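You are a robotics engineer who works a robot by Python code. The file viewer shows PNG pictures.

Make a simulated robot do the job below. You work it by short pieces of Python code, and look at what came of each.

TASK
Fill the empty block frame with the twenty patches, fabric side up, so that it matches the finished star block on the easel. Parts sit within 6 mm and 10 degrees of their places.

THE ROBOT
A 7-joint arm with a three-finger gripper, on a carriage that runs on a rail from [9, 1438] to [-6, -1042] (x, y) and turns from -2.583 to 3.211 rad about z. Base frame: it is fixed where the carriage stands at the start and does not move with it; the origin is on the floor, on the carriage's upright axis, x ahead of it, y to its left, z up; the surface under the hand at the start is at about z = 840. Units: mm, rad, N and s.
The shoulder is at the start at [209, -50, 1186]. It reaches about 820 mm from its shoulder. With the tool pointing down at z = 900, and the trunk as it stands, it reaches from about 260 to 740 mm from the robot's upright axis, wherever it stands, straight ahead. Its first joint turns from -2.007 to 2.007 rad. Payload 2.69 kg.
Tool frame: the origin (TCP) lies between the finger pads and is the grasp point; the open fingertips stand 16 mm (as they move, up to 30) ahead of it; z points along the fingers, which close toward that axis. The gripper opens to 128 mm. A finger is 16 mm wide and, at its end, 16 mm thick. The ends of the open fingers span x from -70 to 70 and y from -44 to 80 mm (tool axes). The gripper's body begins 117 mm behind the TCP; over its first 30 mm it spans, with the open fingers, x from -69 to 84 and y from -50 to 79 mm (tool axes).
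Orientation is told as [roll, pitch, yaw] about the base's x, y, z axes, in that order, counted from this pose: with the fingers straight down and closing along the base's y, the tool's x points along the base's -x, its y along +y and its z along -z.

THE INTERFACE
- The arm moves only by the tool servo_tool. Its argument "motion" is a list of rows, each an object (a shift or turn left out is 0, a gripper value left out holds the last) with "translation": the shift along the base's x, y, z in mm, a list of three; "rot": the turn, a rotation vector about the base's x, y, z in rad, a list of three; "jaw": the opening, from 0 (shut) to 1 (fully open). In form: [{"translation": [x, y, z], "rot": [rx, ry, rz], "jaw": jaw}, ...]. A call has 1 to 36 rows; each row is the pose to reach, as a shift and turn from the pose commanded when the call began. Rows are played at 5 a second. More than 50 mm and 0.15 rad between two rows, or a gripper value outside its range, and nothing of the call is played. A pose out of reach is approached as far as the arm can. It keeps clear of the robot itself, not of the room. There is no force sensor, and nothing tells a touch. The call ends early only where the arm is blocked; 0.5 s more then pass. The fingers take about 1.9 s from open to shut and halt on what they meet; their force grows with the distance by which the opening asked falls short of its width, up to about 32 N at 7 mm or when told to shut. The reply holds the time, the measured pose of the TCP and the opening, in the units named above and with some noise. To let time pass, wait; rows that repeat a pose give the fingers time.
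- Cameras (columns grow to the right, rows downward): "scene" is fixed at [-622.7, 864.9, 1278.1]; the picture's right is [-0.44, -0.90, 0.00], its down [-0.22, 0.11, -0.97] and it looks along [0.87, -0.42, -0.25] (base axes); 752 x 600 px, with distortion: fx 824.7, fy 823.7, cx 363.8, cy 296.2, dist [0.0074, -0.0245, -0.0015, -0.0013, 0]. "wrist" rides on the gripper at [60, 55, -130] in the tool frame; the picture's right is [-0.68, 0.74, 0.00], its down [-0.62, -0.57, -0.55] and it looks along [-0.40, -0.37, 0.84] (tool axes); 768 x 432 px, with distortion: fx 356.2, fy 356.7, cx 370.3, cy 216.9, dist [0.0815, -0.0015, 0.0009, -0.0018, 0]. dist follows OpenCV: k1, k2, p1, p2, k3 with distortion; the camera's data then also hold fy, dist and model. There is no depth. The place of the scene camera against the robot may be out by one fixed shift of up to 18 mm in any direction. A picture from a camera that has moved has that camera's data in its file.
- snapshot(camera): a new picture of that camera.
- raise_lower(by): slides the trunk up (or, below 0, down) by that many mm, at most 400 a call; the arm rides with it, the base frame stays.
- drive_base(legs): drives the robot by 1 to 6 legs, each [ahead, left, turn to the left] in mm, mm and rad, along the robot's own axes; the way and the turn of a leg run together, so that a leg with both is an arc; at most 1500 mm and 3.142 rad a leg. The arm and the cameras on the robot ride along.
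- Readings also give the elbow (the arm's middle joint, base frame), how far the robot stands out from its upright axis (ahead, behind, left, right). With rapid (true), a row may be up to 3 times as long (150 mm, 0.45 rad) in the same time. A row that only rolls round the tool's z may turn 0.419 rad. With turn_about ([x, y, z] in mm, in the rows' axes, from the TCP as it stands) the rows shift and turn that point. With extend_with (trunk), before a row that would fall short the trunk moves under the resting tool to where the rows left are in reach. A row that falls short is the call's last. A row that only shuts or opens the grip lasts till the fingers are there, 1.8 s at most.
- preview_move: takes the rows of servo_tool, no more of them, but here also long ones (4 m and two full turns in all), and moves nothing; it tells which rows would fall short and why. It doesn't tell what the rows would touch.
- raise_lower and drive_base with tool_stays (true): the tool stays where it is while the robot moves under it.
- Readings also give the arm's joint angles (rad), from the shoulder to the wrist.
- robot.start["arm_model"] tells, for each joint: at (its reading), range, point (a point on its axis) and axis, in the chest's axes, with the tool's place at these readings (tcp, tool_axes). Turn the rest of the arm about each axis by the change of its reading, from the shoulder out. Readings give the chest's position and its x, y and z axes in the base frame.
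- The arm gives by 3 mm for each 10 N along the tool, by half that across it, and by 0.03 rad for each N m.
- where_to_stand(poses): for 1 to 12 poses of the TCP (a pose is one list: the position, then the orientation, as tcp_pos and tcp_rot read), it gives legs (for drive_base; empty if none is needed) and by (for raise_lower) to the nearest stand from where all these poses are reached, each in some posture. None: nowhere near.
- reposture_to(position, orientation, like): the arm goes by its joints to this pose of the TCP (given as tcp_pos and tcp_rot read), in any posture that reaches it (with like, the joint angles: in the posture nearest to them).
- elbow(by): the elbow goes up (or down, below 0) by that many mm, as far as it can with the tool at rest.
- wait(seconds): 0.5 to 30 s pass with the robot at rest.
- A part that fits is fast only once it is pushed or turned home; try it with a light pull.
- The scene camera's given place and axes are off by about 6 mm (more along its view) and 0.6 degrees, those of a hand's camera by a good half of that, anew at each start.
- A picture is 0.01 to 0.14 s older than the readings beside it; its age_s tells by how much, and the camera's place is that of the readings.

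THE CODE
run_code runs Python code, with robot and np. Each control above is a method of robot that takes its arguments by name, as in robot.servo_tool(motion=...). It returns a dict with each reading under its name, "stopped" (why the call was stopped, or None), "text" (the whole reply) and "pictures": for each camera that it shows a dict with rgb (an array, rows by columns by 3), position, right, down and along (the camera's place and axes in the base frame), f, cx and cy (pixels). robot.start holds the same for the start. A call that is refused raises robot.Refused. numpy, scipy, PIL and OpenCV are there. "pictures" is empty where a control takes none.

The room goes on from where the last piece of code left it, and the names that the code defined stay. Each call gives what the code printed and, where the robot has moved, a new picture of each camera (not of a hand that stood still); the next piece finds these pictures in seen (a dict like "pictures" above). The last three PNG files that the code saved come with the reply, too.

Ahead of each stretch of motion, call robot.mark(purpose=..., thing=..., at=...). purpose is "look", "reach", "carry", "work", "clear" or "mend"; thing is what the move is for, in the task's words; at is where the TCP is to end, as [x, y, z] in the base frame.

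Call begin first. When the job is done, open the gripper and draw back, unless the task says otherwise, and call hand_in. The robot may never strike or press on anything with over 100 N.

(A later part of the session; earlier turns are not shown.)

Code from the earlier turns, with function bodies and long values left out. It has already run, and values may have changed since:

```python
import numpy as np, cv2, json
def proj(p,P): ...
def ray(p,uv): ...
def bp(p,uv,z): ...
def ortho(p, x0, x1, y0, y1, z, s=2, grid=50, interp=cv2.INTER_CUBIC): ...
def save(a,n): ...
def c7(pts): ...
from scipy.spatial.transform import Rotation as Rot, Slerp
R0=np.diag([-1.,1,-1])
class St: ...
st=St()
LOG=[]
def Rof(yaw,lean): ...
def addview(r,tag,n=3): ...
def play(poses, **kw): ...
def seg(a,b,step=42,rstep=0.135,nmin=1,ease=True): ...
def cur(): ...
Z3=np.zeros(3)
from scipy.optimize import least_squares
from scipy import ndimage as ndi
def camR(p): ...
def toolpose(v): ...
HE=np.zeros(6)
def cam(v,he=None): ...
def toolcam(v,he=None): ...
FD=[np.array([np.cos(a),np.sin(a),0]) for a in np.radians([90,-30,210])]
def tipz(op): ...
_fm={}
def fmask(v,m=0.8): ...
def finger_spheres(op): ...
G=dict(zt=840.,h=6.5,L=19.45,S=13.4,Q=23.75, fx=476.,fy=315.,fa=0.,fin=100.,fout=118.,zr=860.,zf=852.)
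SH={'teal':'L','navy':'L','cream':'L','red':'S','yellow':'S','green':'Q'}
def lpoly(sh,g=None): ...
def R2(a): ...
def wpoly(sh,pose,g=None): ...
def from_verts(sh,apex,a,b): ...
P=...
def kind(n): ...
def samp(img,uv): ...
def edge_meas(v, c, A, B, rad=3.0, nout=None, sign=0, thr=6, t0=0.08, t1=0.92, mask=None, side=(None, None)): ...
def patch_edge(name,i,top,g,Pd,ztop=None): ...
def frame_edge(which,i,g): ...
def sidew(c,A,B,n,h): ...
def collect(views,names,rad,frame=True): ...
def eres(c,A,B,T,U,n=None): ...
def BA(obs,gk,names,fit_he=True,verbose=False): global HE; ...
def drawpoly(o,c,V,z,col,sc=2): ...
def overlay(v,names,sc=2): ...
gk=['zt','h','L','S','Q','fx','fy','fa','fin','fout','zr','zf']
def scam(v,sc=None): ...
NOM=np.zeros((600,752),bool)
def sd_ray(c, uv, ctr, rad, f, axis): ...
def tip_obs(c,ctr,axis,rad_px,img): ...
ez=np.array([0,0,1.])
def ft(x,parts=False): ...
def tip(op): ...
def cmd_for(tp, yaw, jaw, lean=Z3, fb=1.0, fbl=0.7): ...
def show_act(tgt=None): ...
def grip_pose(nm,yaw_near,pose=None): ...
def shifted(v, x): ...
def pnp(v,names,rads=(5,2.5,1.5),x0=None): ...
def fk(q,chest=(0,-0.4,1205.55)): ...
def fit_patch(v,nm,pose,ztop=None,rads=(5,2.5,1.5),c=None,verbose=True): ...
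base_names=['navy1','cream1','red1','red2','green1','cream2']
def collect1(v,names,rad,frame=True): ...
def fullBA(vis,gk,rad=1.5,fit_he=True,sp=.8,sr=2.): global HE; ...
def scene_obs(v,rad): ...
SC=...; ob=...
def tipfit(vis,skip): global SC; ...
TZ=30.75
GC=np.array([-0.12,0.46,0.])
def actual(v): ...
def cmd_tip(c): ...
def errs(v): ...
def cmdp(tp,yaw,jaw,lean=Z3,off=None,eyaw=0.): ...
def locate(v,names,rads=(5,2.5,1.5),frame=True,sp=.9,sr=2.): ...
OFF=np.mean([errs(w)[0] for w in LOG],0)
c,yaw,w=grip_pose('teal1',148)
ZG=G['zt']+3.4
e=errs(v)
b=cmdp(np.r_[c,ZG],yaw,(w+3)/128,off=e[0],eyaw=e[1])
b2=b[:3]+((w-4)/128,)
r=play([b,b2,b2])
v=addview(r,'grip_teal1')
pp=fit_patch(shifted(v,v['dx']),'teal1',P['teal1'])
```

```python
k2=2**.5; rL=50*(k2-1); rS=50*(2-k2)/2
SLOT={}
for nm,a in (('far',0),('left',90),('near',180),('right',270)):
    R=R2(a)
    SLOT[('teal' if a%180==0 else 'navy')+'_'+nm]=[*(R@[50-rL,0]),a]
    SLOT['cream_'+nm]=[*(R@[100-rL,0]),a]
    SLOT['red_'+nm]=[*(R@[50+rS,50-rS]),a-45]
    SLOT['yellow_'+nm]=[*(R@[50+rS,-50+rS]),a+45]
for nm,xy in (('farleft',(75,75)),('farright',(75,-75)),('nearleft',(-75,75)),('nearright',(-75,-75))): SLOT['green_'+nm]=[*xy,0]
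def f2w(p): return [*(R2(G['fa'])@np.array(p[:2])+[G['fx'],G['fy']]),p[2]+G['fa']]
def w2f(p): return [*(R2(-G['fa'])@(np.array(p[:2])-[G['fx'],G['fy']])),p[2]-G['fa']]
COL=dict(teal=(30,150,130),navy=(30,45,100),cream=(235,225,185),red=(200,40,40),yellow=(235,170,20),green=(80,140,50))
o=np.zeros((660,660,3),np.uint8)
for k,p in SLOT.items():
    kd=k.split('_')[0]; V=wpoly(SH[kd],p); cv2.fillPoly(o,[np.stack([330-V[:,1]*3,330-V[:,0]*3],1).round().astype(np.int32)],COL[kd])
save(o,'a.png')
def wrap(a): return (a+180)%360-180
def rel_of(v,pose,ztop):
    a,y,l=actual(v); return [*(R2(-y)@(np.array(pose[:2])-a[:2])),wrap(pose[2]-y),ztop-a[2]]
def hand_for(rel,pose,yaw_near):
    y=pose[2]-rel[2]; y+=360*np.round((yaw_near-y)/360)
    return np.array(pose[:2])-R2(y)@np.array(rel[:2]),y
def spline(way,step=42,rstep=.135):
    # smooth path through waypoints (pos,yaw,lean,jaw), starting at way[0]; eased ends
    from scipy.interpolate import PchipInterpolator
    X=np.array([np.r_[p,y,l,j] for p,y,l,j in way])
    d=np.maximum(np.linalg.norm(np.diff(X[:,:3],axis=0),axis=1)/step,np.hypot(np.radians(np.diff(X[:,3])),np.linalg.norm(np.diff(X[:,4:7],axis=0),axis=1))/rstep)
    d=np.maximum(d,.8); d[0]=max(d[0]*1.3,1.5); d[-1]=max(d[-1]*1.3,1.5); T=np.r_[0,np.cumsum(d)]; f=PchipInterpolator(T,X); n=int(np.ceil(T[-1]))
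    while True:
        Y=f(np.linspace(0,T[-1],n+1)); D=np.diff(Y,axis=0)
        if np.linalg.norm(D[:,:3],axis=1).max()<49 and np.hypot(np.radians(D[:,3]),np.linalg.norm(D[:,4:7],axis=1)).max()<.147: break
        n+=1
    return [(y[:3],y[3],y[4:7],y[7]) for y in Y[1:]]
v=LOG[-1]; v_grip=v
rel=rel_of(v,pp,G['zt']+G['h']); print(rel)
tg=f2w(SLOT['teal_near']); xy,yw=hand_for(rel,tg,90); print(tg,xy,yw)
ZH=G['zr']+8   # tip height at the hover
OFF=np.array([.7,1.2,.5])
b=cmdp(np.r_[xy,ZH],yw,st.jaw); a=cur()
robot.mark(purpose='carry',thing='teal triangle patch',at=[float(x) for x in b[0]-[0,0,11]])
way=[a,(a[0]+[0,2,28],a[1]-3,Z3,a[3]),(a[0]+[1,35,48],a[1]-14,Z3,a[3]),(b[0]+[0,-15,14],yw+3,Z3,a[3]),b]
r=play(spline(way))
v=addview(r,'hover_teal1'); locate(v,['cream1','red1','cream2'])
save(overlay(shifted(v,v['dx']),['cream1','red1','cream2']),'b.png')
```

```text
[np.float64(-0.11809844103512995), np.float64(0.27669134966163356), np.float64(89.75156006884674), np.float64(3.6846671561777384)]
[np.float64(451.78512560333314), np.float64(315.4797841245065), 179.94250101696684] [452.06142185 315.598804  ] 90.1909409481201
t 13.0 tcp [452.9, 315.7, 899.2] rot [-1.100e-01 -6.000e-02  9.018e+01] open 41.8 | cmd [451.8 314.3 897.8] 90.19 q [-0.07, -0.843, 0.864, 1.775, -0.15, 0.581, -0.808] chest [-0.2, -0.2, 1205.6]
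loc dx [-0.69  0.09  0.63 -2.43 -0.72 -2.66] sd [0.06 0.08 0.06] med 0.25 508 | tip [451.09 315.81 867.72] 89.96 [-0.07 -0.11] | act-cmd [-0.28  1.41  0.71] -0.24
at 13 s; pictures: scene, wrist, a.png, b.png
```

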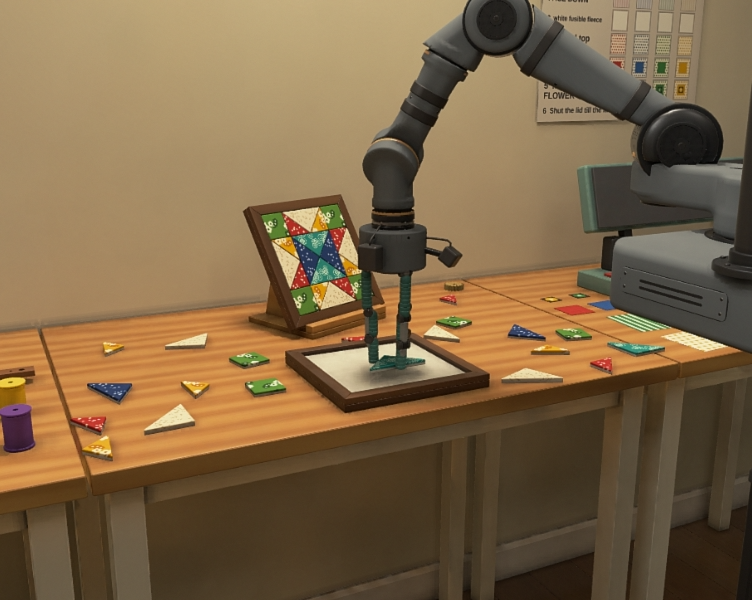

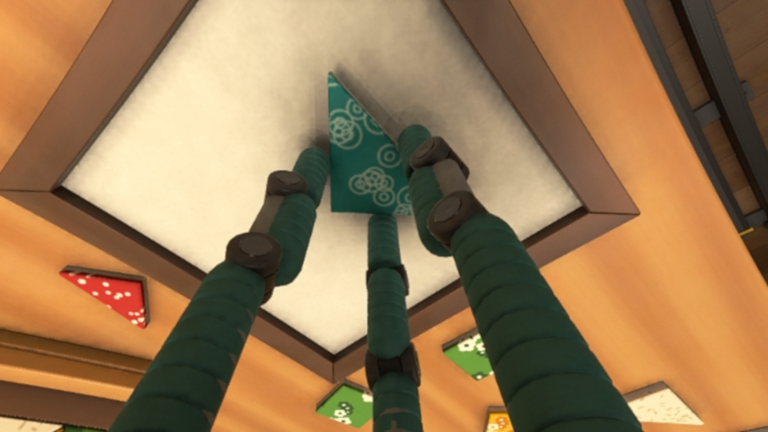

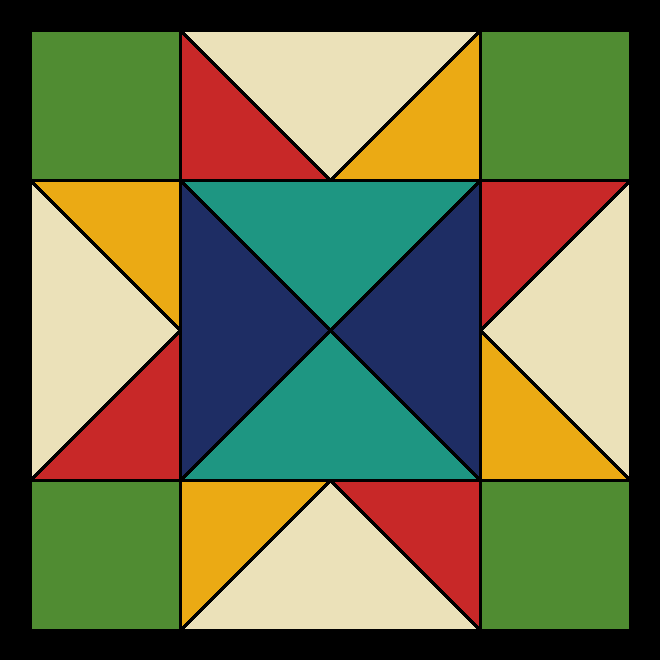

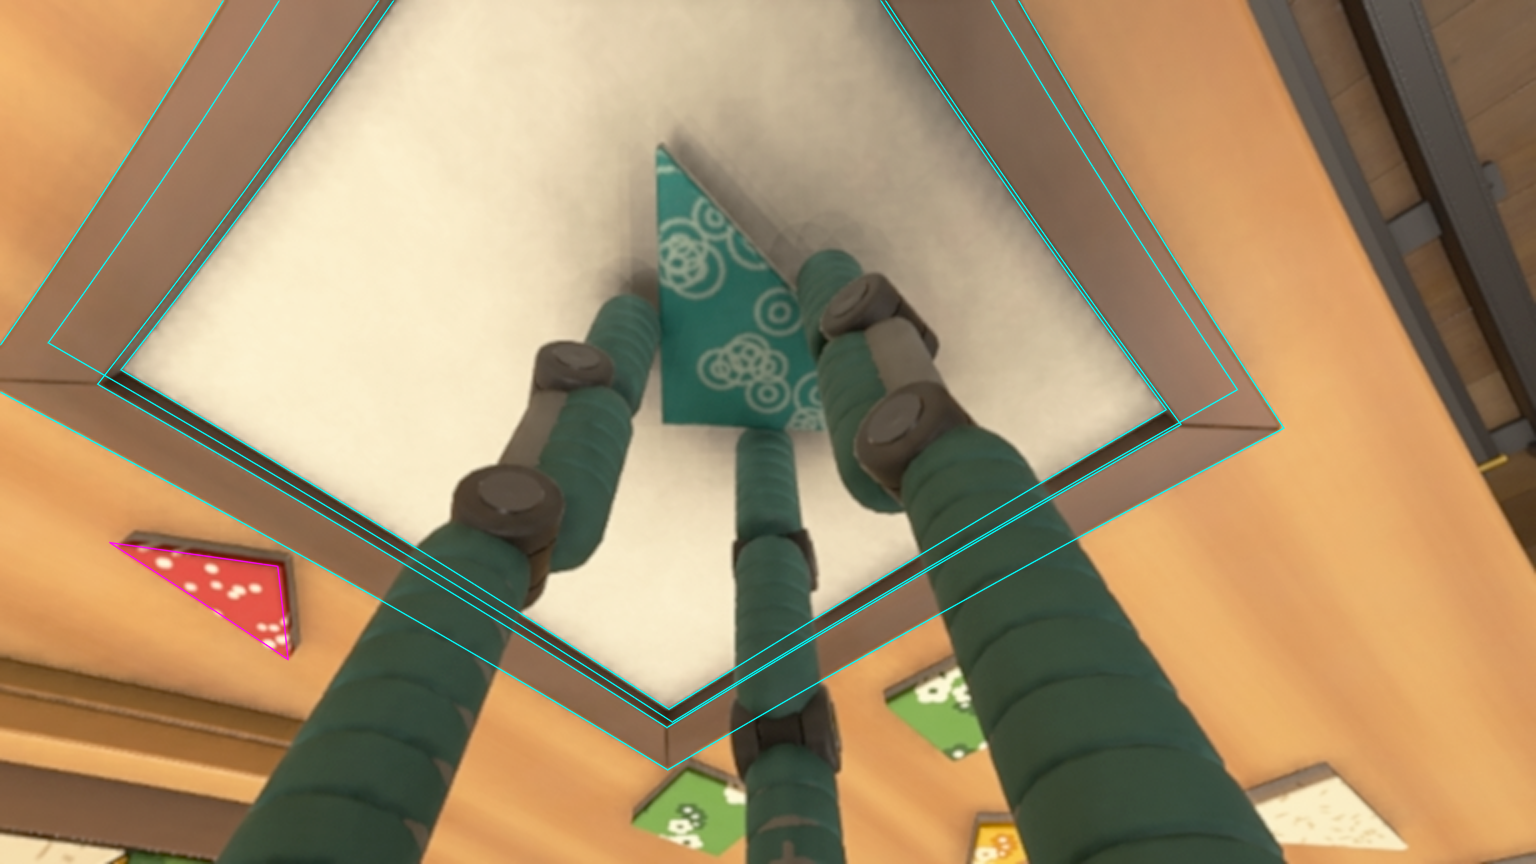

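```python
LOG[5]['names']=base_names+['teal1']
fullBA(range(8),gk,rad=2.)
def report(v,rad=2.):
    c=cam(shifted(v,v['dx']))
    for _,k,T,U in collect1(v,v['names'],rad):
        A,B,n=(patch_edge(k[1],k[2],k[3],G,P) if k[0]=='p' else frame_edge(k[1],k[2],G)); e=eres(c,A,B,T,U)
        print(k,len(e),np.median(e).round(2),e.std().round(2),np.round([e[:3].mean(),e[-3:].mean()],2))
report(LOG[7])
v=LOG[7]; o=overlay(shifted(v,v['dx']),['red1'],6)
raw=cv2.resize((255*(v['rgb']/255.)**.6).astype(np.uint8),None,fx=6,fy=6,interpolation=cv2.INTER_CUBIC)
save(np.vstack([np.hstack([a[900:1400,0:700],a[1000:1500,3250:3950]]) for a in (o,raw)]),'a.png')
```

```text
HE [-0.22  1.02 -0.    0.72  2.17  2.59] [0.51 0.49 0.1  0.82 0.83 2.96]
{'zt': (838.71, 0.66), 'h': (7.0, 0.04), 'L': (20.12, 0.06), 'S': (14.09, 0.05), 'Q': (24.34, 0.14), 'fx': (481.22, 0.85), 'fy': (314.6, 0.85), 'fa': (-0.06, 0.17), 'fin': (100.7, 0.28), 'fout': (119.54, 0.33), 'zr': (859.81, 0.61), 'zf': (851.88, 0.63)}
[[-0.19 -0.1   0.52 -0.15 -1.05  0.41]
 [ 0.37  0.82 -0.33  2.08 -0.75  1.43]
 [-0.57  0.64  0.69  0.49 -0.77 -0.07]
 [-0.55 -0.81 -1.08 -1.68  0.05 -0.01]
 [-0.42 -0.8   0.25  0.52 -0.51  0.71]
 [ 0.67  0.09 -0.09 -0.56  1.64 -0.72]
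 [ 1.07  0.33 -0.54 -0.69 -0.94 -0.67]
 [-0.38 -0.17  0.59 -1.9  -0.45 -1.51]]
('p', 'red1', 0, True) 35 -0.53 0.72 [-0.63 -0.02]
('p', 'red1', 1, False) 15 -0.51 0.13 [-0.43 -0.44]
('p', 'red1', 1, True) 15 -0.43 0.21 [-0.43 -0.45]
('p', 'red1', 2, False) 27 0.03 0.11 [-0.03  0.08]
('p', 'red1', 2, True) 28 -0.11 0.25 [-0.1   0.03]
('f', 'in_bot', 0) 42 -0.19 0.08 [-0.07 -0.29]
('f', 'in_top', 0) 43 0.13 0.06 [0.09 0.05]
('f', 'out_top', 0) 44 0.06 0.07 [ 0.18 -0.03]
('f', 'in_bot', 1) 26 -0.12 0.06 [-0.08 -0.18]
('f', 'in_top', 1) 26 0.05 0.08 [ 0.05 -0.08]
('f', 'out_top', 1) 25 0.22 0.11 [0.39 0.08]
('f', 'in_bot', 2) 40 0.65 0.14 [0.78 0.44]
('f', 'out_top', 2) 34 -0.54 0.25 [-0.15 -0.94]
('f', 'in_bot', 3) 38 0.99 0.36 [1.64 0.49]
('f', 'in_top', 3) 38 -0.85 0.19 [-0.59 -1.16]
('f', 'out_top', 3) 28 -0.08 0.28 [ 0.41 -0.51]
at 13 s; pictures: a.png
```

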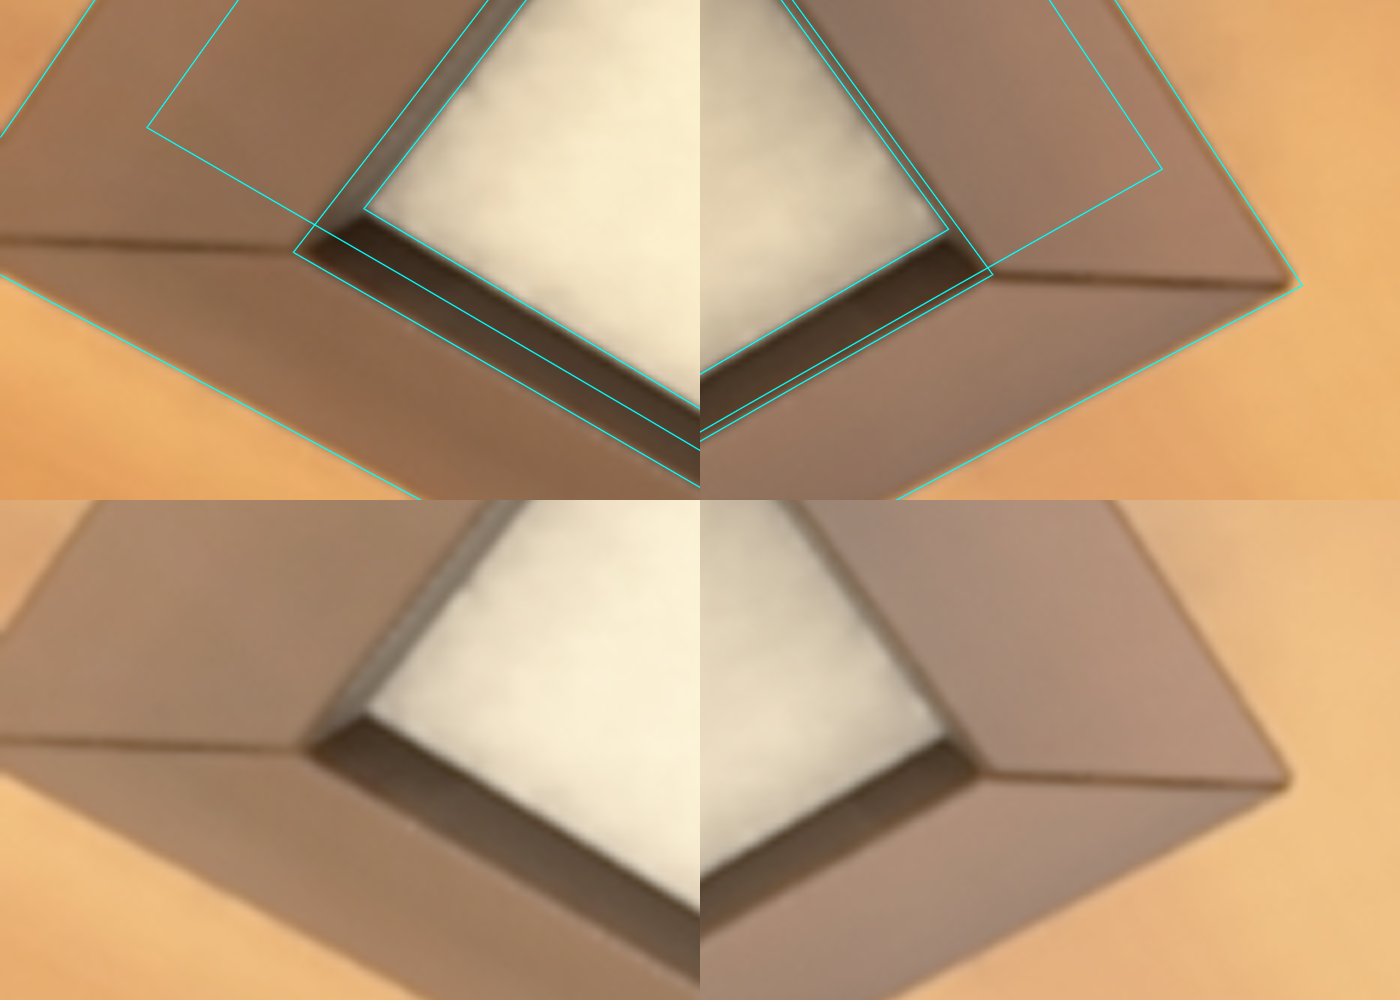

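```python
G['b']=1.0; G['b2']=1.0
_fe=frame_edge
def frame_edge(which,i,g,c=None):
    A,B,n=_fe(which,i,g)
    if c is not None and which.endswith('top'):
        nw=n if which=='out_top' else -n; d=A-c['position']; dn=d@nw; dz=d[2]
        if dn>0: ns=np.array([-dz,dn])/np.hypot(dn,dz); b=g['b']
        else: ns=np.array([.7071,.7071]); b=g['b2']
        o=b*((ns[0]-1)*nw+(ns[1]-1)*ez); A=A+o;B=B+o
    return A,B,n
def get_edge(k,g,Pd,c):
    if k[0]=='p': return patch_edge(k[1],k[2],k[3],g,Pd,g['zf']+g['h'] if k[1] in PLACED else None)[:2]
    return frame_edge(k[1],k[2],g,c)[:2]
PLACED={}
def collect1(v,names,rad,frame=True,extra_mask=None):
    c=cam(shifted(v,v['dx'])); obs=[]; M=fmask(v).copy()
    if v.get('hmask') is not None: M|=v['hmask']
    for nm in names:
        for i in range(len(lpoly(SH[kind(nm)]))):
            A,B,n=patch_edge(nm,i,True,G,P); w=sidew(c,A,B,n,G['h'])
            if w<0.3: todo=[(True,0)]
            elif w>4: todo=[(False,1)]+([(True,-1)] if kind(nm) in('cream','yellow','green') else [])
            else: todo=[]
            for top,sg in todo:
                A,B,n=patch_edge(nm,i,top,G,P); T,U=edge_meas(v,c,A,B,rad,n,sg,mask=M)
                if len(T)>=3: obs.append((0,('p',nm,i,top),T,U))
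    if frame:
        for i in range(4):
            A,B,n=frame_edge('in_top',i,G); ang=np.degrees(np.arctan2((A-c['position'])@n,c['position'][2]-A[2]))
            todo=[('in_top',-1)] if ang<-3 else ([('in_bot',-1),('in_top',1)] if ang>22 else [])
            if v.get('noinner'): todo=[t for t in todo if t[0]!='in_bot' and t[1]>0]
            A,B,n=frame_edge('out_top',i,G); ang=np.degrees(np.arctan2(-(A-c['position'])@n,c['position'][2]-A[2]))
            todo+=[('out_top',1)] if ang<-3 else ([('out_bot',1),('out_top',-1)] if ang>15 else [])
            for wh,sg in todo:
                A,B,n=frame_edge(wh,i,G,c); T,U=edge_meas(v,c,A,B,rad,n,sg,t0=.04,t1=.96,mask=M)
                if len(T)>=3: obs.append((0,('f',wh,i),T,U))
    return obs
def rob(e,s=.3): return np.sign(e)*np.sqrt(2*s*s*(np.sqrt(1+e*e/s/s)-1))*1.5
INTR=np.zeros(5)
def withintr(c,q):
    c=dict(c); c['f']=356.2+q[0]; c['fy']=356.7+q[0]; c['cx']=370.3+q[1]; c['cy']=216.9+q[2]; c['dist']=np.array([.0815+q[3]*.01,-.0015+q[4]*.01,.0009,-.0018,0]); return c
def fullBA(vis,gk,rad=1.5,fit_he=True,sp=.8,sr=2.,si=1e-3):
    global HE
    obs=[]
    for vi in vis: obs+=[(vi,)+o[1:] for o in collect1(LOG[vi],LOG[vi]['names'],rad)]
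    names=sorted(set(o[1][1] for o in obs if o[1][0]=='p')); ng=6+len(gk); nv=ng+3*len(names)
    x0=np.r_[HE,[G[k] for k in gk],np.ravel([P[n] for n in names]),np.ravel([LOG[vi]['dx'] for vi in vis]),np.zeros(5)]
    def unpack(x):
        g=dict(G); g.update(zip(gk,x[6:ng])); Pd=dict(P); Pd.update({n:list(x[ng+3*i:ng+3+3*i]) for i,n in enumerate(names)})
        return (x[:6] if fit_he else HE),g,Pd,x[nv:-5].reshape(-1,6)
    def f(x):
        he,g,Pd,D=unpack(x); cs={vi:withintr(cam(shifted(LOG[vi],d),he),x[-5:]) for vi,d in zip(vis,D)}
        out=[rob(eres(cs[vi],*get_edge(k,g,Pd,cs[vi]),T,U)) for vi,k,T,U in obs]
        return np.concatenate(out+[x[:3]/[3,3,.1],x[3:6]/5,(x[6:nv]-x0[6:nv])*.02,(D/([sp]*3+[sr]*3)).ravel(),x[-5:]/si])
    so=least_squares(f,x0,max_nfev=12)
    he,g,Pd,D=unpack(so.x)
    if si<.01:
        HE=np.array(he); G.update({k:float(x) for k,x in g.items()}); P.update(Pd)
        for vi,d in zip(vis,D): LOG[vi]['dx']=d.copy()
    sd=np.sqrt(np.diag(np.linalg.inv(so.jac.T@so.jac)))
    print('cost',round(so.cost,1),len(so.fun),'HE',np.round(he,2),sd[:6].round(2),'intr',so.x[-5:].round(2),sd[-5:].round(2)); print({k:(round(float(g[k]),2),round(float(e),2)) for k,e in zip(gk,sd[6:])})
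def report(v,rad=2.):
    c=cam(shifted(v,v['dx']))
    for _,k,T,U in collect1(v,v['names'],rad):
        e=eres(c,*get_edge(k,G,P,c),T,U)
        print(k,len(e),np.median(e).round(2),e.std().round(2),np.round([e[:3].mean(),e[-3:].mean()],2))
gk=['zt','h','L','S','Q','fx','fy','fa','fin','fout','zr','zf','b','b2']
fullBA(range(8),gk,rad=2.)
fullBA(range(8),gk,rad=1.5,si=2.)
report(LOG[7]); report(LOG[5])
```

```text
cost 163.2 3817 HE [-0.5   0.83 -0.   -0.41  2.34  2.31] [0.52 0.5  0.1  0.84 0.85 2.97] intr [-0. -0. -0.  0.  0.] [0. 0. 0. 0. 0.]
{'zt': (838.21, 0.68), 'h': (7.2, 0.06), 'L': (20.11, 0.06), 'S': (14.0, 0.06), 'Q': (24.34, 0.14), 'fx': (480.96, 0.85), 'fy': (315.21, 0.86), 'fa': (-0.05, 0.17), 'fin': (100.85, 0.3), 'fout': (119.69, 0.35), 'zr': (859.35, 0.63), 'zf': (851.5, 0.65), 'b': (-0.01, 0.32), 'b2': (1.77, 0.54)}
cost 156.6 3996 HE [-0.23  0.66 -0.    0.23  2.96  2.64] [0.67 0.61 0.1  1.24 1.42 3.02] intr [ 0.14 -0.61 -0.25  0.24 -0.09] [1.02 0.32 0.67 0.3  0.25]
{'zt': (838.47, 0.78), 'h': (7.12, 0.06), 'L': (20.13, 0.07), 'S': (14.03, 0.06), 'Q': (24.34, 0.15), 'fx': (481.07, 0.85), 'fy': (314.83, 0.94), 'fa': (-0.02, 0.17), 'fin': (100.69, 0.31), 'fout': (119.39, 0.39), 'zr': (859.56, 0.73), 'zf': (851.74, 0.76), 'b': (-0.19, 0.34), 'b2': (1.78, 0.53)}
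('p', 'red1', 0, True) 35 -0.13 0.67 [-0.16  0.15]
('p', 'red1', 1, False) 15 -1.05 0.12 [-0.93 -0.96]
('p', 'red1', 2, False) 27 -0.01 0.12 [-0.04 -0.02]
('f', 'in_bot', 0) 42 -0.18 0.09 [-0.05 -0.31]
('f', 'in_top', 0) 42 -0.03 0.07 [-0.09 -0.12]
('f', 'out_top', 0) 43 0.02 0.1 [ 0.17 -0.11]
('f', 'in_bot', 1) 25 -0.02 0.05 [ 0.03 -0.06]
('f', 'in_top', 1) 26 0.09 0.09 [ 0.14 -0.03]
('f', 'out_top', 1) 25 0.14 0.14 [ 0.37 -0.01]
('f', 'out_top', 2) 34 -0.04 0.06 [ 0.06 -0.09]
('f', 'out_top', 3) 28 -0.03 0.12 [ 0.23 -0.16]
('p', 'cream1', 0, False) 17 -0.04 0.06 [-0.13 -0.04]
('p', 'cream1', 0, True) 13 0.02 0.39 [-0.13  0.61]
('p', 'cream1', 2, False) 39 -0.01 0.11 [ 0.24 -0.11]
('p', 'cream1', 2, True) 33 -0.34 0.1 [-0.19 -0.46]
('p', 'red1', 1, True) 15 -0.01 0.51 [0.87 0.01]
('p', 'red1', 2, False) 21 -0.05 0.05 [-0.03 -0.01]
('p', 'cream2', 0, True) 45 -0.01 0.14 [-0.01 -0.05]
('p', 'cream2', 1, False) 55 0.02 0.1 [ 0.02 -0.13]
('p', 'cream2', 1, True) 57 -0.02 0.12 [-0.17  0.16]
('p', 'teal1', 1, True) 46 0.05 0.4 [0.11 0.21]
('p', 'teal1', 2, True) 32 -0.03 0.5 [0.31 1.03]
('f', 'in_bot', 0) 23 0.14 0.08 [0.07 0.14]
('f', 'in_top', 0) 25 -0.06 0.13 [-0.07 -0.34]
('f', 'out_top', 0) 36 -0.02 0.05 [-0.03  0.01]
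('f', 'in_bot', 2) 15 0.1 0.09 [ 0.15 -0.03]
('f', 'in_top', 2) 15 -0.03 0.04 [-0.08 -0.05]
('f', 'out_top', 2) 21 -0.0 0.11 [ 0.13 -0.04]
('f', 'in_top', 3) 36 0.03 0.1 [0.04 0.14]
('f', 'out_bot', 3) 35 0.07 0.16 [-0.04  0.14]
('f', 'out_top', 3) 34 -0.05 0.18 [-0.18  0.24]
at 13 s; pictures: none, as the robot has not moved
```

```python
G['b']=0.; gk=['zt','h','L','S','Q','fx','fy','fa','fin','fout','zr','zf','b2']
TS=2.5
def tgrid(sh):
    V=lpoly(sh); x=np.arange(V[:,0].min()-1,V[:,0].max()+1,1/TS); y=np.arange(V[:,1].min()-1,V[:,1].max()+1,1/TS)
    X=np.stack(np.meshgrid(x,y,indexing='ij'),-1); d=np.full(X.shape[:2],1e9)
    for i in range(len(V)):
        e=V[(i+1)%len(V)]-V[i]; n=np.array([e[1],-e[0]])/np.linalg.norm(e); d=np.minimum(d,-(X-V[i])@n)
    return X,d
TG={sh:tgrid(sh) for sh in 'LSQ'}
def lum(v):
    if 'lum' not in v: v['lum']=np.log(v['rgb'].astype(np.float32)+12).mean(2)
    return v['lum']
def warp(v,c,sh,pose,z,tilt=(0,0),img=None):
    X,d=TG[sh]; W=X@R2(pose[2]).T; Zz=z+W@np.array(tilt); W=W+np.array(pose[:2])
    uv=proj(c,np.dstack([W,Zz]).reshape(-1,3)).reshape(X.shape)
    I=ndi.map_coordinates(lum(v) if img is None else img,[uv[...,1],uv[...,0]],order=1,mode='nearest')
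    return I,uv
def vmask(v,uv,sh,held=False,er=1.2):
    M=fmask(v,1.5)
    if not held and v.get('hmask') is not None: M=M|v['hmask']
    pi=np.clip(uv.round().astype(int),0,[767,431])
    return (TG[sh][1]>er)&~M[pi[...,1],pi[...,0]]&(uv[...,0]>2)&(uv[...,0]<765)&(uv[...,1]>2)&(uv[...,1]<429)
TPL={}
def add_tpl(kd,v,pose,z,held=False,reset=False):
    c=cam(shifted(v,v['dx'])); I,uv=warp(v,c,SH[kd],pose,z); M=vmask(v,uv,SH[kd],held,er=1.)
    if reset or kd not in TPL: TPL[kd]=(I*M,M); return
    T,MT=TPL[kd]; both=(M&MT).astype(np.float32)
    g=np.std((T-ndi.gaussian_filter(T*both,8)/(ndi.gaussian_filter(both,8)+1e-9))[both>0])/np.std((I-ndi.gaussian_filter(I*both,8)/(ndi.gaussian_filter(both,8)+1e-9))[both>0])
    I=I*g; D=ndi.gaussian_filter((T-I)*both,10,truncate=12)/(ndi.gaussian_filter(both,10,truncate=12)+1e-30)
    TPL[kd]=(np.where(MT,T,(I+D)*M),M|MT)
def hp(A,Mf,W): return (A-cv2.GaussianBlur(A*Mf,(0,0),7)/W)
def reg(v,kd,pose,z,held=False,dof=3,c=None,search=0,asr=0):
    c=cam(shifted(v,v['dx'])) if c is None else c; sh=SH[kd]; T,MT=TPL[kd]; pose=np.array(pose[:3],float)
    def prep(pose,sig):
        I,uv=warp(v,c,sh,pose,z); M=vmask(v,uv,sh,held,er=1.2+sig*.2)&MT
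        if M.sum()<250: return None
        Mf=M.astype(np.float64); W=cv2.GaussianBlur(Mf,(0,0),7)+1e-9; W2=cv2.GaussianBlur(Mf,(0,0),sig)+1e-9
        def F(A):
            a=(cv2.GaussianBlur(hp(A.astype(np.float64),Mf,W)*Mf,(0,0),sig)/W2)[M]; return a/(np.linalg.norm(a)+1e-9)
        return F,F(T),M
    if search:
        pr=prep(pose,2.)
        if pr is None: return None
        F,t,M=pr; best=(-2,pose)
        for da in (np.arange(-asr,asr+.1,2.5) if asr else [0]):
            for dx in np.arange(-search,search+.1,1.):
                for dy in np.arange(-search,search+.1,1.):
                    p=pose+[dx,dy,da]; sc=F(warp(v,c,sh,p,z)[0])@t
                    if sc>best[0]: best=(sc,p)
        pose=best[1]
    x=np.r_[pose,np.zeros(dof-3)]
    for sig in (2.,.8):
        pr=prep(x[:3],sig)
        if pr is None: return None
        F,t,M=pr; x0=x.copy()
        def f(d):
            q=x0+d; return np.r_[F(warp(v,c,sh,q[:3],z+(q[3] if dof>3 else 0),q[4:6]*.01 if dof>4 else (0,0))[0])-t]
        def jac(d):
            return np.stack([(f(d+e*.1)-f(d-e*.1))/.2 for e in np.eye(dof)],1)
        so=least_squares(f,np.zeros(dof),jac=jac,max_nfev=15); x=x0+so.x
    ncc=1-so.cost; H=so.jac.T@so.jac; cov=np.linalg.inv(H+1e-9*np.eye(dof))*(2*so.cost/(M.sum()/60))
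    return dict(pose=list(x[:3]),x=x,ncc=ncc,frac=M.sum()/(TG[sh][1]>1.2).sum(),sd=np.sqrt(np.diag(cov)),cov=cov)
def pr(nm,q): print(nm,None if q is None else (np.round(q['x'],2),'ncc',round(q['ncc'],2),'frac',round(q['frac'],2),'sd',q['sd'].round(2)))
zT=G['zt']+G['h']
add_tpl('teal',LOG[5],P['teal1'],zT,reset=True)
for i in (3,4,5,6): pr(i,reg(LOG[i],'teal',P['teal1'],zT))
q=reg(LOG[6],'teal',P['teal1'],zT); rel=rel_of(LOG[6],q['pose'],zT); print(rel)
def held_pose(v,rel):
    a,y,l=actual(v); return [*(a[:2]+R2(y)@np.array(rel[:2])),y+rel[2]],a[2]+rel[3]
hpz=held_pose(LOG[7],rel); print(hpz)
pr('held3',reg(LOG[7],'teal',*hpz,held=True)); pr('held6',reg(LOG[7],'teal',*hpz,held=True,dof=6)); pr('grip6',reg(LOG[6],'teal',q['pose'],zT,dof=6))
print(actual(LOG[6]),actual(LOG[7]))
xt=tipfit([0,1,2,4,5],[(2,1),(3,1),(3,2),(4,1),(5,1)])
```

```text
3 (array([ 445.69,  134.86, -127.33]), 'ncc', np.float64(0.97), 'frac', np.float64(0.27), 'sd', array([0.04, 0.04, 0.16]))
4 (array([ 445.99,  134.72, -127.32]), 'ncc', np.float64(0.99), 'frac', np.float64(0.87), 'sd', array([0.01, 0.01, 0.03]))
5 (array([ 445.96,  134.75, -127.34]), 'ncc', np.float64(1.0), 'frac', np.float64(0.87), 'sd', array([0., 0., 0.]))
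6 (array([ 446.59,  134.34, -127.4 ]), 'ncc', np.float64(0.99), 'frac', np.float64(0.77), 'sd', array([0.01, 0.01, 0.04]))
[np.float64(-0.5788892254710162), np.float64(0.9386076252107498), np.float64(89.62772826508512), np.float64(3.796607705073484)]
([np.float64(450.41967089218525), np.float64(315.0499372715274), np.float64(179.71953429628294)], np.float64(871.3478214643862))
held3 (array([450.4 , 315.08, 179.74]), 'ncc', np.float64(0.98), 'frac', np.float64(0.77), 'sd', array([0.01, 0.01, 0.04]))
held6 (array([4.5039e+02, 3.1507e+02, 1.7975e+02, 5.0000e-02, 1.6000e-01,
       1.2000e-01]), 'ncc', np.float64(0.98), 'frac', np.float64(0.77), 'sd', array([0.07, 0.08, 0.06, 0.22, 0.43, 0.43]))
grip6 (array([ 4.4659e+02,  1.3433e+02, -1.2738e+02,  5.0000e-02, -1.8000e-01,
        1.2000e-01]), 'ncc', np.float64(0.99), 'frac', np.float64(0.77), 'sd', array([0.02, 0.09, 0.05, 0.19, 0.39, 0.38]))
(array([446.68886761, 135.4428776 , 841.60520522]), np.float64(142.97565194659876), array([2.27033404e-03, 2.17966890e-03, 2.47429028e-06])) (array([451.35734975, 315.6303297 , 867.55121376]), np.float64(90.09180603119782), array([ 9.15038920e-04, -1.17697851e-03, -5.38490671e-07]))
[ 0.77  7.78  1.53  0.05  0.66 -0.25  6.47  9.07 -0.46 -1.17 -3.92  4.29
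  0.02 -0.06  0.06  0.03 -0.1 ]
[((0, 0, 'w'), 34, 0.06), ((0, 0, 's'), 41, 0.04), ((0, 1, 'w'), 41, 0.03), ((0, 1, 's'), 41, -0.08), ((0, 2, 'w'), 41, -0.04), ((0, 2, 's'), 41, -0.1), ((1, 0, 'w'), 32, 0.1), ((1, 0, 's'), 41, -0.03), ((1, 1, 'w'), 41, 0.05), ((1, 1, 's'), 41, -0.05), ((1, 2, 'w'), 35, 0.07), ((1, 2, 's'), 41, 0.02), ((2, 0, 'w'), 17, -0.04), ((2, 0, 's'), 34, -0.02), ((2, 1, 'w'), 41, -0.03), ((2, 2, 'w'), 41, -0.0), ((2, 2, 's'), 41, 0.02), ((4, 0, 'w'), 11, -0.13), ((4, 0, 's'), 41, -0.04), ((4, 1, 'w'), 41, 0.01), ((4, 2, 'w'), 41, -0.08), ((4, 2, 's'), 41, -0.02), ((5, 0, 's'), 27, 0.09), ((5, 2, 'w'), 23, -0.0), ((5, 2, 's'), 31, -0.08)]
at 13 s; pictures: none, as the robot has not moved
```

```python
GC=np.array([0.05,0.66,0.])
v=LOG[7]; rel=rel_of(LOG[6],q['pose'],zT)
def held_mask(v,kd,pose,z,m=1.5):
    c=cam(shifted(v,v['dx'])); g=dict(G); g[SH[kd]]+=m; V=wpoly(SH[kd],pose,g); pts=[]
    for zz in (z,z-G['h']):
        for i in range(len(V)): pts.append(proj(c,np.r_[V[i],zz]+np.r_[V[(i+1)%len(V)]-V[i],0]*np.linspace(0,1,6)[:,None]))
    M=np.zeros((432,768),np.uint8); cv2.fillConvexPoly(M,cv2.convexHull(np.vstack(pts).round().astype(np.int32)),1); return M>0
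def locate(v,names,rads=(4,2,1.5),frame=True,sp=.9,sr=2.,quiet=False):
    v['names']=list(names); v.setdefault('dx',np.zeros(6))
    for rad in rads:
        ob=collect1(v,names,rad,frame)
        def f(x):
            c=cam(shifted(v,x)); e=np.concatenate([eres(c,*get_edge(k,G,P,c),T,U) for _,k,T,U in ob]+[np.zeros(1)])
            return np.r_[rob(e),x[:3]/sp,x[3:]/sr]
        so=least_squares(f,v['dx']); v['dx']=so.x
    v['H']=so.jac.T@so.jac; sd=np.sqrt(np.diag(np.linalg.inv(v['H']))); a,y,l=actual(v); e=errs(v)
    if not quiet: print('loc dx',so.x.round(2),'sd',sd[:3].round(2),'med',(np.median(np.abs(so.fun))/1.5).round(2),len(so.fun),'| tip',a.round(2),round(y,2),np.degrees(l[:2]).round(2),'| act-cmd',e[0].round(2),round(e[1],2))
qh=reg(v,'teal',*held_pose(v,rel),held=True); rel=rel_of(v,qh['pose'],held_pose(v,rel)[1])
tg=f2w(SLOT['teal_near']); xy,yw=hand_for(rel,tg,90); e=errs(v)
zt_=G['zf']+G['h']-rel[3]+0.5
b=cmdp(np.r_[xy,zt_],yw,st.jaw,off=e[0],eyaw=e[1])
a=cur()
r=play([(b[0]+[0,0,8],)+b[1:],(b[0]+[0,0,2.5],)+b[1:],b])
v=addview(r,'down_teal1'); locate(v,['red1']); hp_=held_pose(v,rel); qh=reg(v,'teal',*hp_,held=True); pr('held',qh)
print('err',np.round(np.array(qh['pose'])-tg,2),'bottom above floor',round(hp_[1]-G['h']-G['zf'],2))
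```

```text
t 14.0 tcp [453.2, 315.3, 888.4] rot [-0.11 -0.17 90.18] open 41.8 | cmd [453.1 314.4 885.6] 90.41 q [-0.068, -0.841, 0.899, 1.765, -0.14, 0.552, -0.806] chest [-0.1, -0.7, 1205.6]
loc dx [ 0.61 -0.56  1.05  0.62 -0.43 -0.91] sd [0.05 0.07 0.05] med 0.09 337 | tip [452.92 314.53 855.31] 90.13 [ 0.13 -0.03] | act-cmd [0.5  0.15 0.44] -0.28
held (array([452.16, 314.15, 179.76]), 'ncc', np.float64(0.98), 'frac', np.float64(0.77), 'sd', array([0.02, 0.01, 0.05]))
err [ 0.49 -1.09 -0.19] bottom above floor 0.4
at 14 s; pictures: scene, wrist
```

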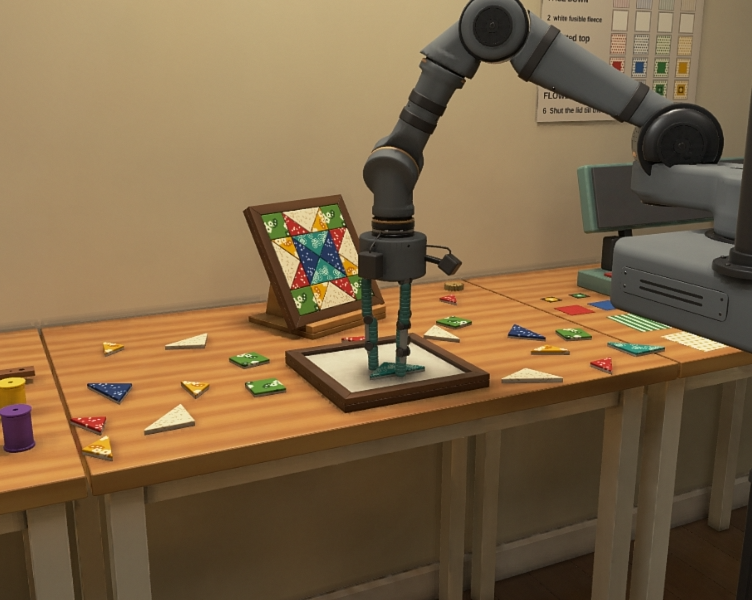

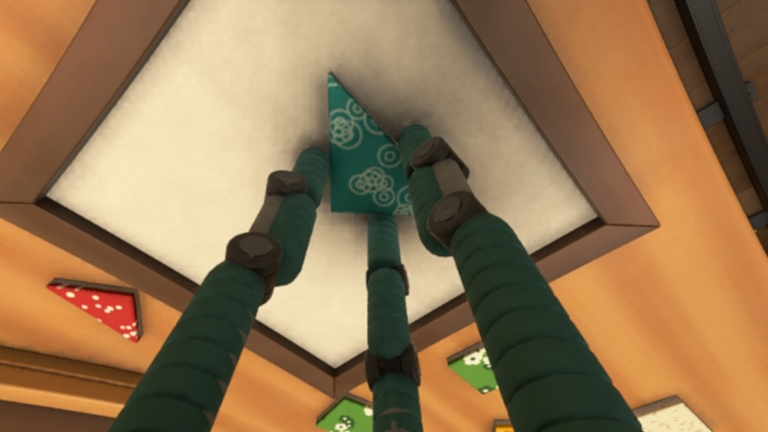

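```python
def correct(v,rel,tg,ztip,jaw=None):
    xy,yw=hand_for(rel,tg,st.yaw); e=errs(v)
    return cmdp(np.r_[xy,ztip],yw,st.jaw if jaw is None else jaw,lean=st.lean,off=e[0],eyaw=e[1])
b=correct(v,rel,tg,zt_)
r=play([b])
v=addview(r,'down2_teal1'); locate(v,['red1']); hp_=held_pose(v,rel); qh=reg(v,'teal',*hp_,held=True); pr('held',qh)
print('err',np.round(np.array(qh['pose'])-tg,2),'bottom above floor',round(hp_[1]-G['h']-G['zf'],2))
```

```text
t 14.3 tcp [452.2, 316.0, 886.0] rot [-1.100e-01 -6.000e-02  9.064e+01] open 41.8 | cmd [452.6 315.5 885.7] 90.58 q [-0.07, -0.841, 0.899, 1.763, -0.141, 0.552, -0.812] chest [0.1, -0.4, 1205.5]
loc dx [-0.18  0.54 -0.31  0.93  0.7  -0.48] sd [0.05 0.08 0.06] med 0.09 338 | tip [452.59 315.86 855.32] 90.58 [ 0.13 -0.07] | act-cmd [0.67 0.4  0.36] -0.01
held (array([451.82, 315.47, 180.22]), 'ncc', np.float64(0.98), 'frac', np.float64(0.77), 'sd', array([0.02, 0.01, 0.05]))
err [0.15 0.24 0.26] bottom above floor 0.42
at 14 s; pictures: scene, wrist
```

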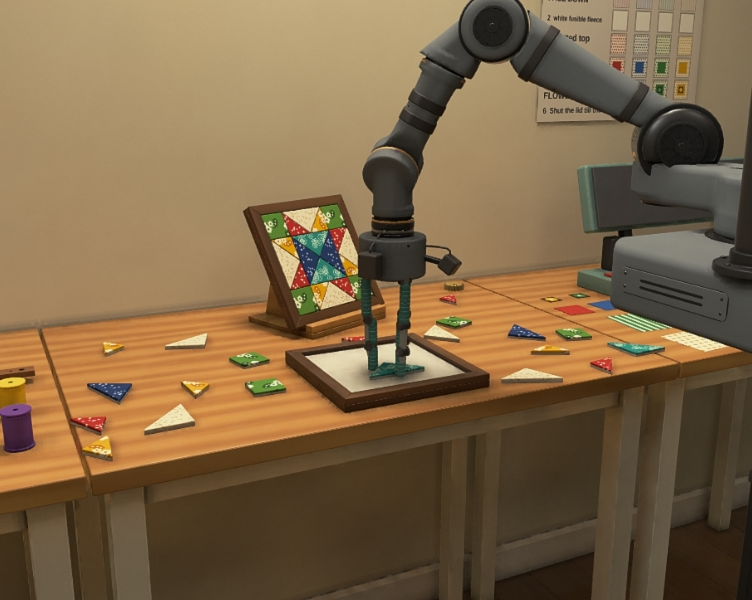

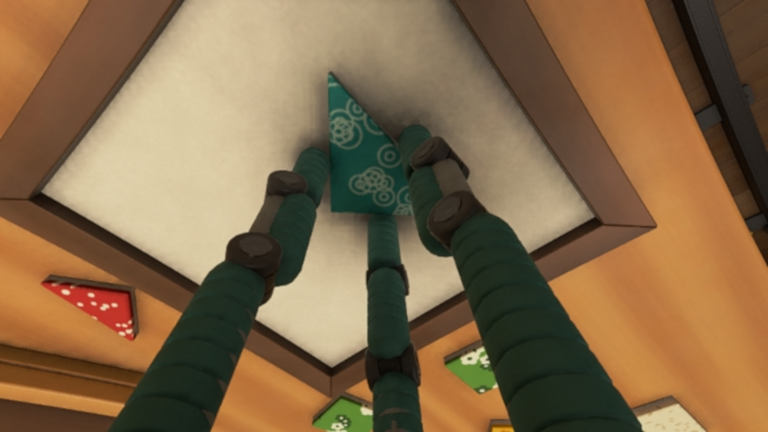

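```python
SC=xt[6:12]
c=scam(LOG[0])
save(ortho(c,320,880,400,830,845.4,2.2,grid=50),'a.png')
save(ortho(c,320,880,-200,230,845.4,2.2,grid=50),'b.png')
```

```text
at 14 s; pictures: a.png, b.png
```

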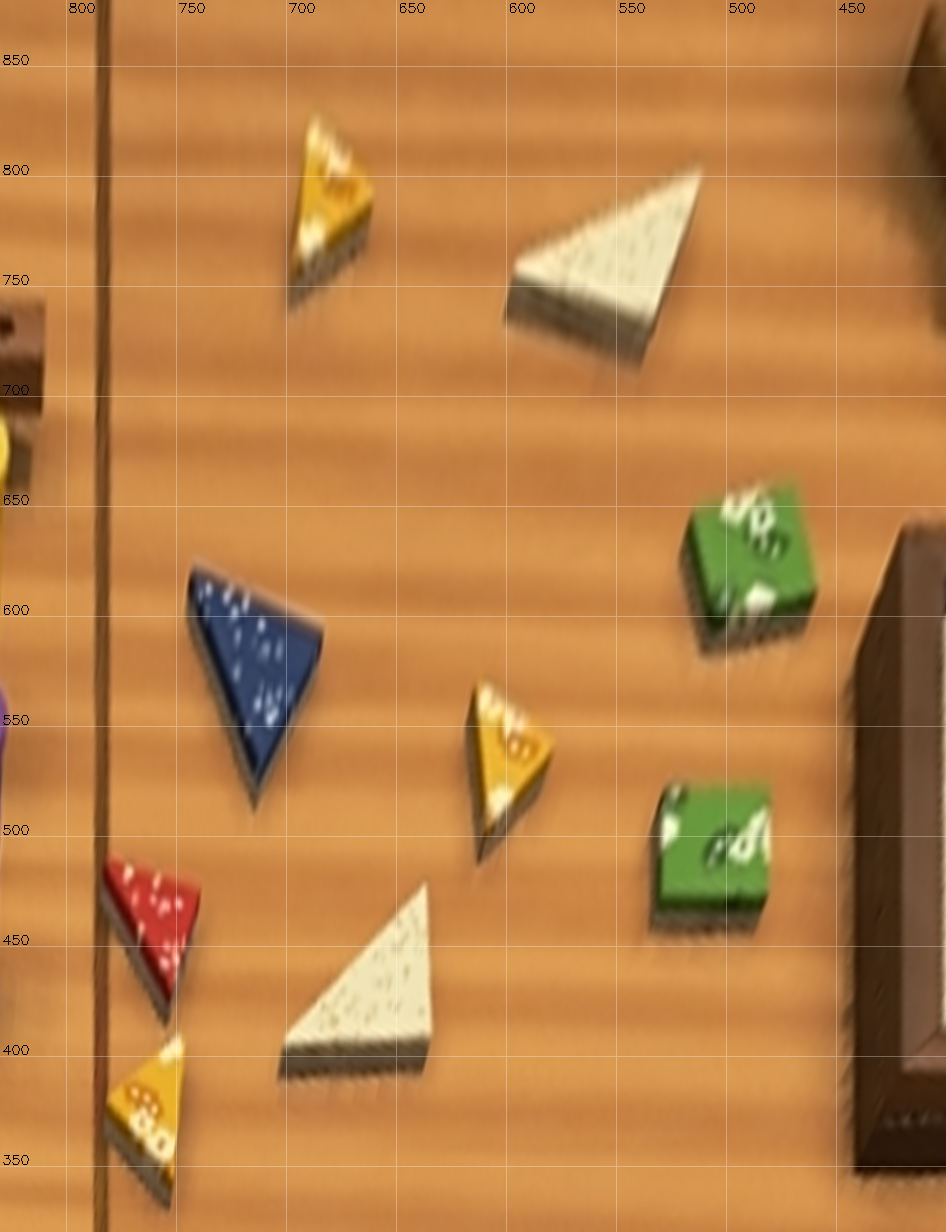

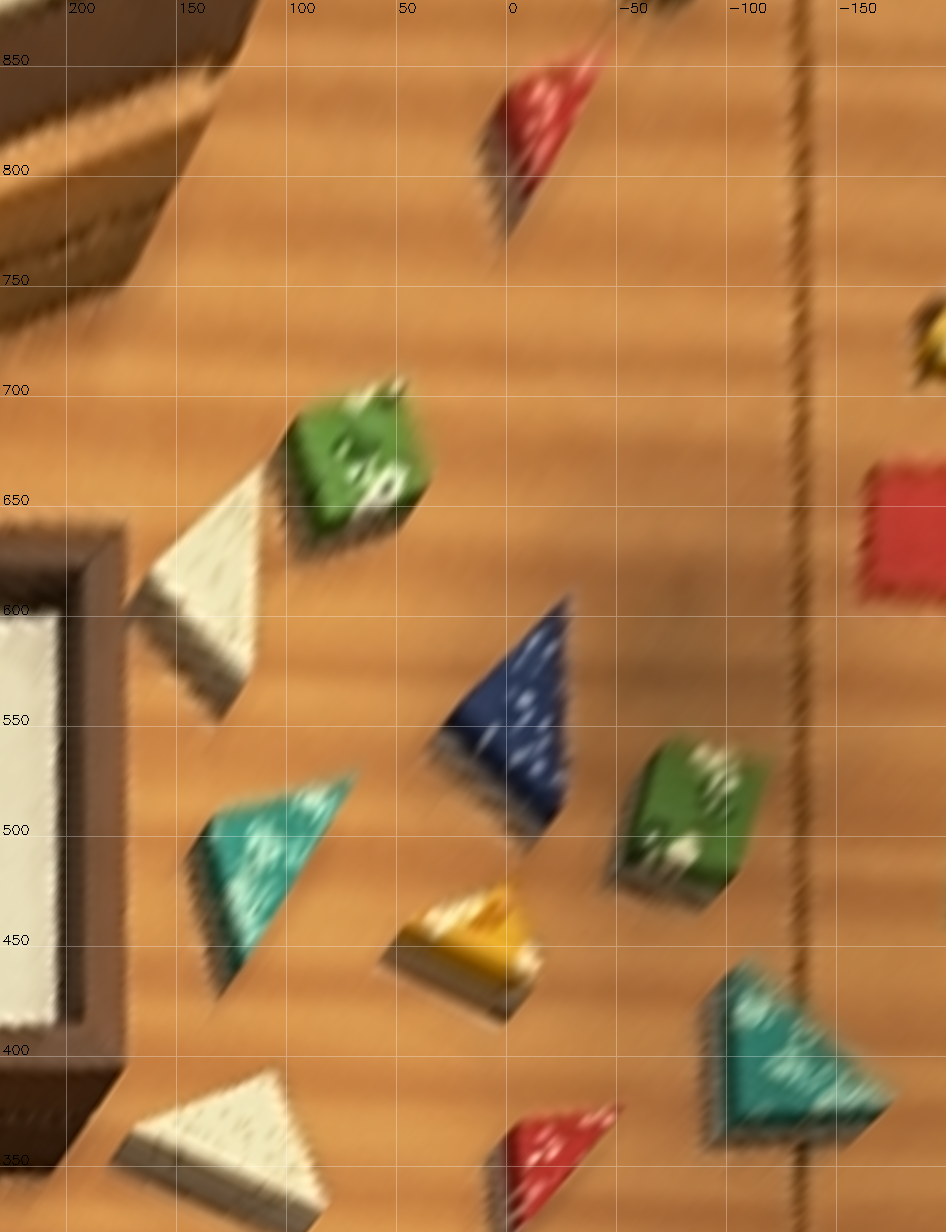

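```python
def oL(c,r): return (880-r/2.2,830-c/2.2)
def oR(c,r): return (880-r/2.2,230-c/2.2)
def tri(sh,f,apex,a,b): return from_verts(sh,f(*apex),f(*a),f(*b))
P['yellow2']=tri('S',oL,(374,192),(316,113),(295,262)); P['cream3']=tri('L',oL,(652,315),(703,168),(515,265))
P['navy2']=tri('L',oL,(325,628),(195,565),(262,760)); P['yellow3']=tri('S',oL,(555,742),(483,680),(487,825))
P['cream4']=tri('L',oL,(432,1035),(428,882),(285,1040)); P['red4']=tri('S',oL,(202,888),(105,853),(170,988))
P['yellow4']=tri('S',oL,(108,1100),(183,1032),(175,1172))
P['green3']=[*oL(756,547),-76]; P['green4']=[*oL(717,838),180]; P['green2']=[*oR(365,447),107]
P['yellow1']=tri('S',oR,(512,880),(412,922),(542,975)); P['teal2']=tri('L',oR,(738,1108),(743,958),(895,1103)); P['red3']=tri('S',oR,(520,1120),(625,1103),(505,1225))
P['green1'][2]-=90
c=scam(LOG[0])
def fit_scene(v,nm,pose,z=None,rads=(2.,1.2)):
    c=scam(v); pose=list(pose)
    for rad in rads:
        E=[]
        for i in range(len(lpoly(SH[kind(nm)]))):
            A,B,n=patch_edge(nm,i,True,G,{nm:pose},z); w=sidew(c,A,B,n,G['h'])
            for top,sg in ([(True,0)] if w<.5 else [(False,1)]):
                A,B,n=patch_edge(nm,i,top,G,{nm:pose},z); T,U=edge_meas(c,c,A,B,rad,n,sg,mask=NOM,t0=.15,t1=.85,thr=4)
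                if len(T)>=2: E.append((i,top,T,U))
        p0=np.array(pose)
        so=least_squares(lambda x:np.concatenate([eres(c,*patch_edge(nm,i,top,G,{nm:x},z)[:2],T,U) for i,top,T,U in E]+[(x-p0)*.08]),pose,loss='soft_l1',f_scale=.3); pose=list(so.x)
    return pose
new=['yellow2','cream3','navy2','yellow3','cream4','red4','yellow4','green3','green4','green2','yellow1','teal2','red3']
for n in new+['navy1','cream1','green1','cream2','red2']:
    p=fit_scene(LOG[0],n,P[n]); print(n,np.round(P[n],1),np.round(p,1))
    if n in new: P[n]=p
o=cv2.resize(LOG[0]['scene'],None,fx=5,fy=5,interpolation=cv2.INTER_CUBIC)
for n in P: drawpoly(o,c,wpoly(SH[kind(n)],P[n]),zT,(255,0,255),5)
save(o[1600:2400,300:1550],'a.png'); save(o[1420:2000,2050:3400],'b.png')
for w in LOG:
    Rt,t=toolpose(shifted(w,w['dx'])); tf,Rf=fk(w['q'],w['chest']); print((t-tf).round(2),(Rot.from_matrix(Rt@Rf.T).as_rotvec()*1e3).round(1),(t-w['tcp']).round(2),w['dx'].round(1))
```

```text
yellow2 [794.2 678.4  82. ] [791.9 678.3  84.2]
cream3 [762.9 545.3  27.3] [761.9 544.7  25.2]
navy2 [585.4 708.1 109. ] [592.3 707.8 110.2]
yellow3 [540.3 596.5  91.6] [537.5 597.7  94.4]
cream4 [429.2 653.9  47.9] [428.4 654.7  47.3]
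red4 [467.7 755.5 115.7] [466.2 756.5 117.9]
yellow4 [379.4 761.9 -93.3] [378.8 762.7 -95. ]
green3 [631.4 486.4 -76. ] [629.5 487.2 -77.7]
green4 [499.1 504.1 180. ] [497.2 505.2 180.8]
green2 [676.8  64.1 107. ] [674.1  65.1 106.2]
yellow1 [461.7   6.3 157.8] [458.2   8.7 154.2]
teal2 [ 397.  -126.7  -43.6] [ 393.2 -132.2  -40.7]
red3 [ 358.9  -18.7 -134.5] [ 356.5  -19.5 -132.8]
navy1 [558.7  -5.2 -90.1] [559.4  -6.2 -89.9]
cream1 [620.1 134.4 -92.1] [620.5 133.9 -92.5]
green1 [ 512.4  -88.2 -105.6] [ 511.7  -87.9 -105.8]
cream2 [365.9 118.1 156.8] [366.1 117.7 156.2]
red2 [ 830.9  -18.6 -120.1] [ 828.8  -17.2 -118.1]
[0.64 0.25 0.16] [-0.1 -1.5 -1.9] [ 1.01  1.04 -0.14] [-0.2 -0.2  0.3  0.2  0.3 -0.5]
[ 0.44  1.64 -0.21] [0.4 0.4 1.6] [1.17 0.19 0.57] [ 0.3  0.9 -0.2  1.5 -1.   1.1]
[0.33 1.61 0.3 ] [-0.3 -1.3  0.6] [0.23 0.16 0.84] [-0.4  0.6  0.8  0.6 -0.5  0.1]
[0.44 1.5  0.15] [-0.2 -2.2  0.7] [-0.55  0.89 -0.65] [-0.5 -0.9 -1.  -2.1 -0.4  0.1]
[-0.18  1.    0.32] [-1.3  1.  -1. ] [ 0.24  1.44 -1.22] [-0.5 -0.8  0.3  0.4 -1.   0.5]
[0.02 0.93 0.21] [-1.6  0.3  1.2] [ 0.31  0.44 -0.02] [ 0.7  0.1 -0.1 -0.2  1.7 -0.8]
[0.23 1.63 0.44] [-0.6 -0.9  1.4] [0.43 0.57 0.65] [ 1.1  0.4 -0.6 -0.  -0.4 -0.6]
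[0.17 0.35 0.21] [ 0.4  0.2 -1.5] [-1.12 -0.22 -0.9 ] [-0.4 -0.1  0.5 -0.3  0.1 -0.3]
[0.45 0.41 0.02] [ 1.2 -0.1 -0.5] [ 0.37 -0.79 -2.34] [ 0.6 -0.6  1.   0.6 -0.4 -0.9]
[-0.16  0.   -0.15] [-0.1  0.8 -1.6] [ 1.01 -0.15  0.07] [-0.2  0.5 -0.3  0.9  0.7 -0.5]
at 14 s; pictures: a.png, b.png
```

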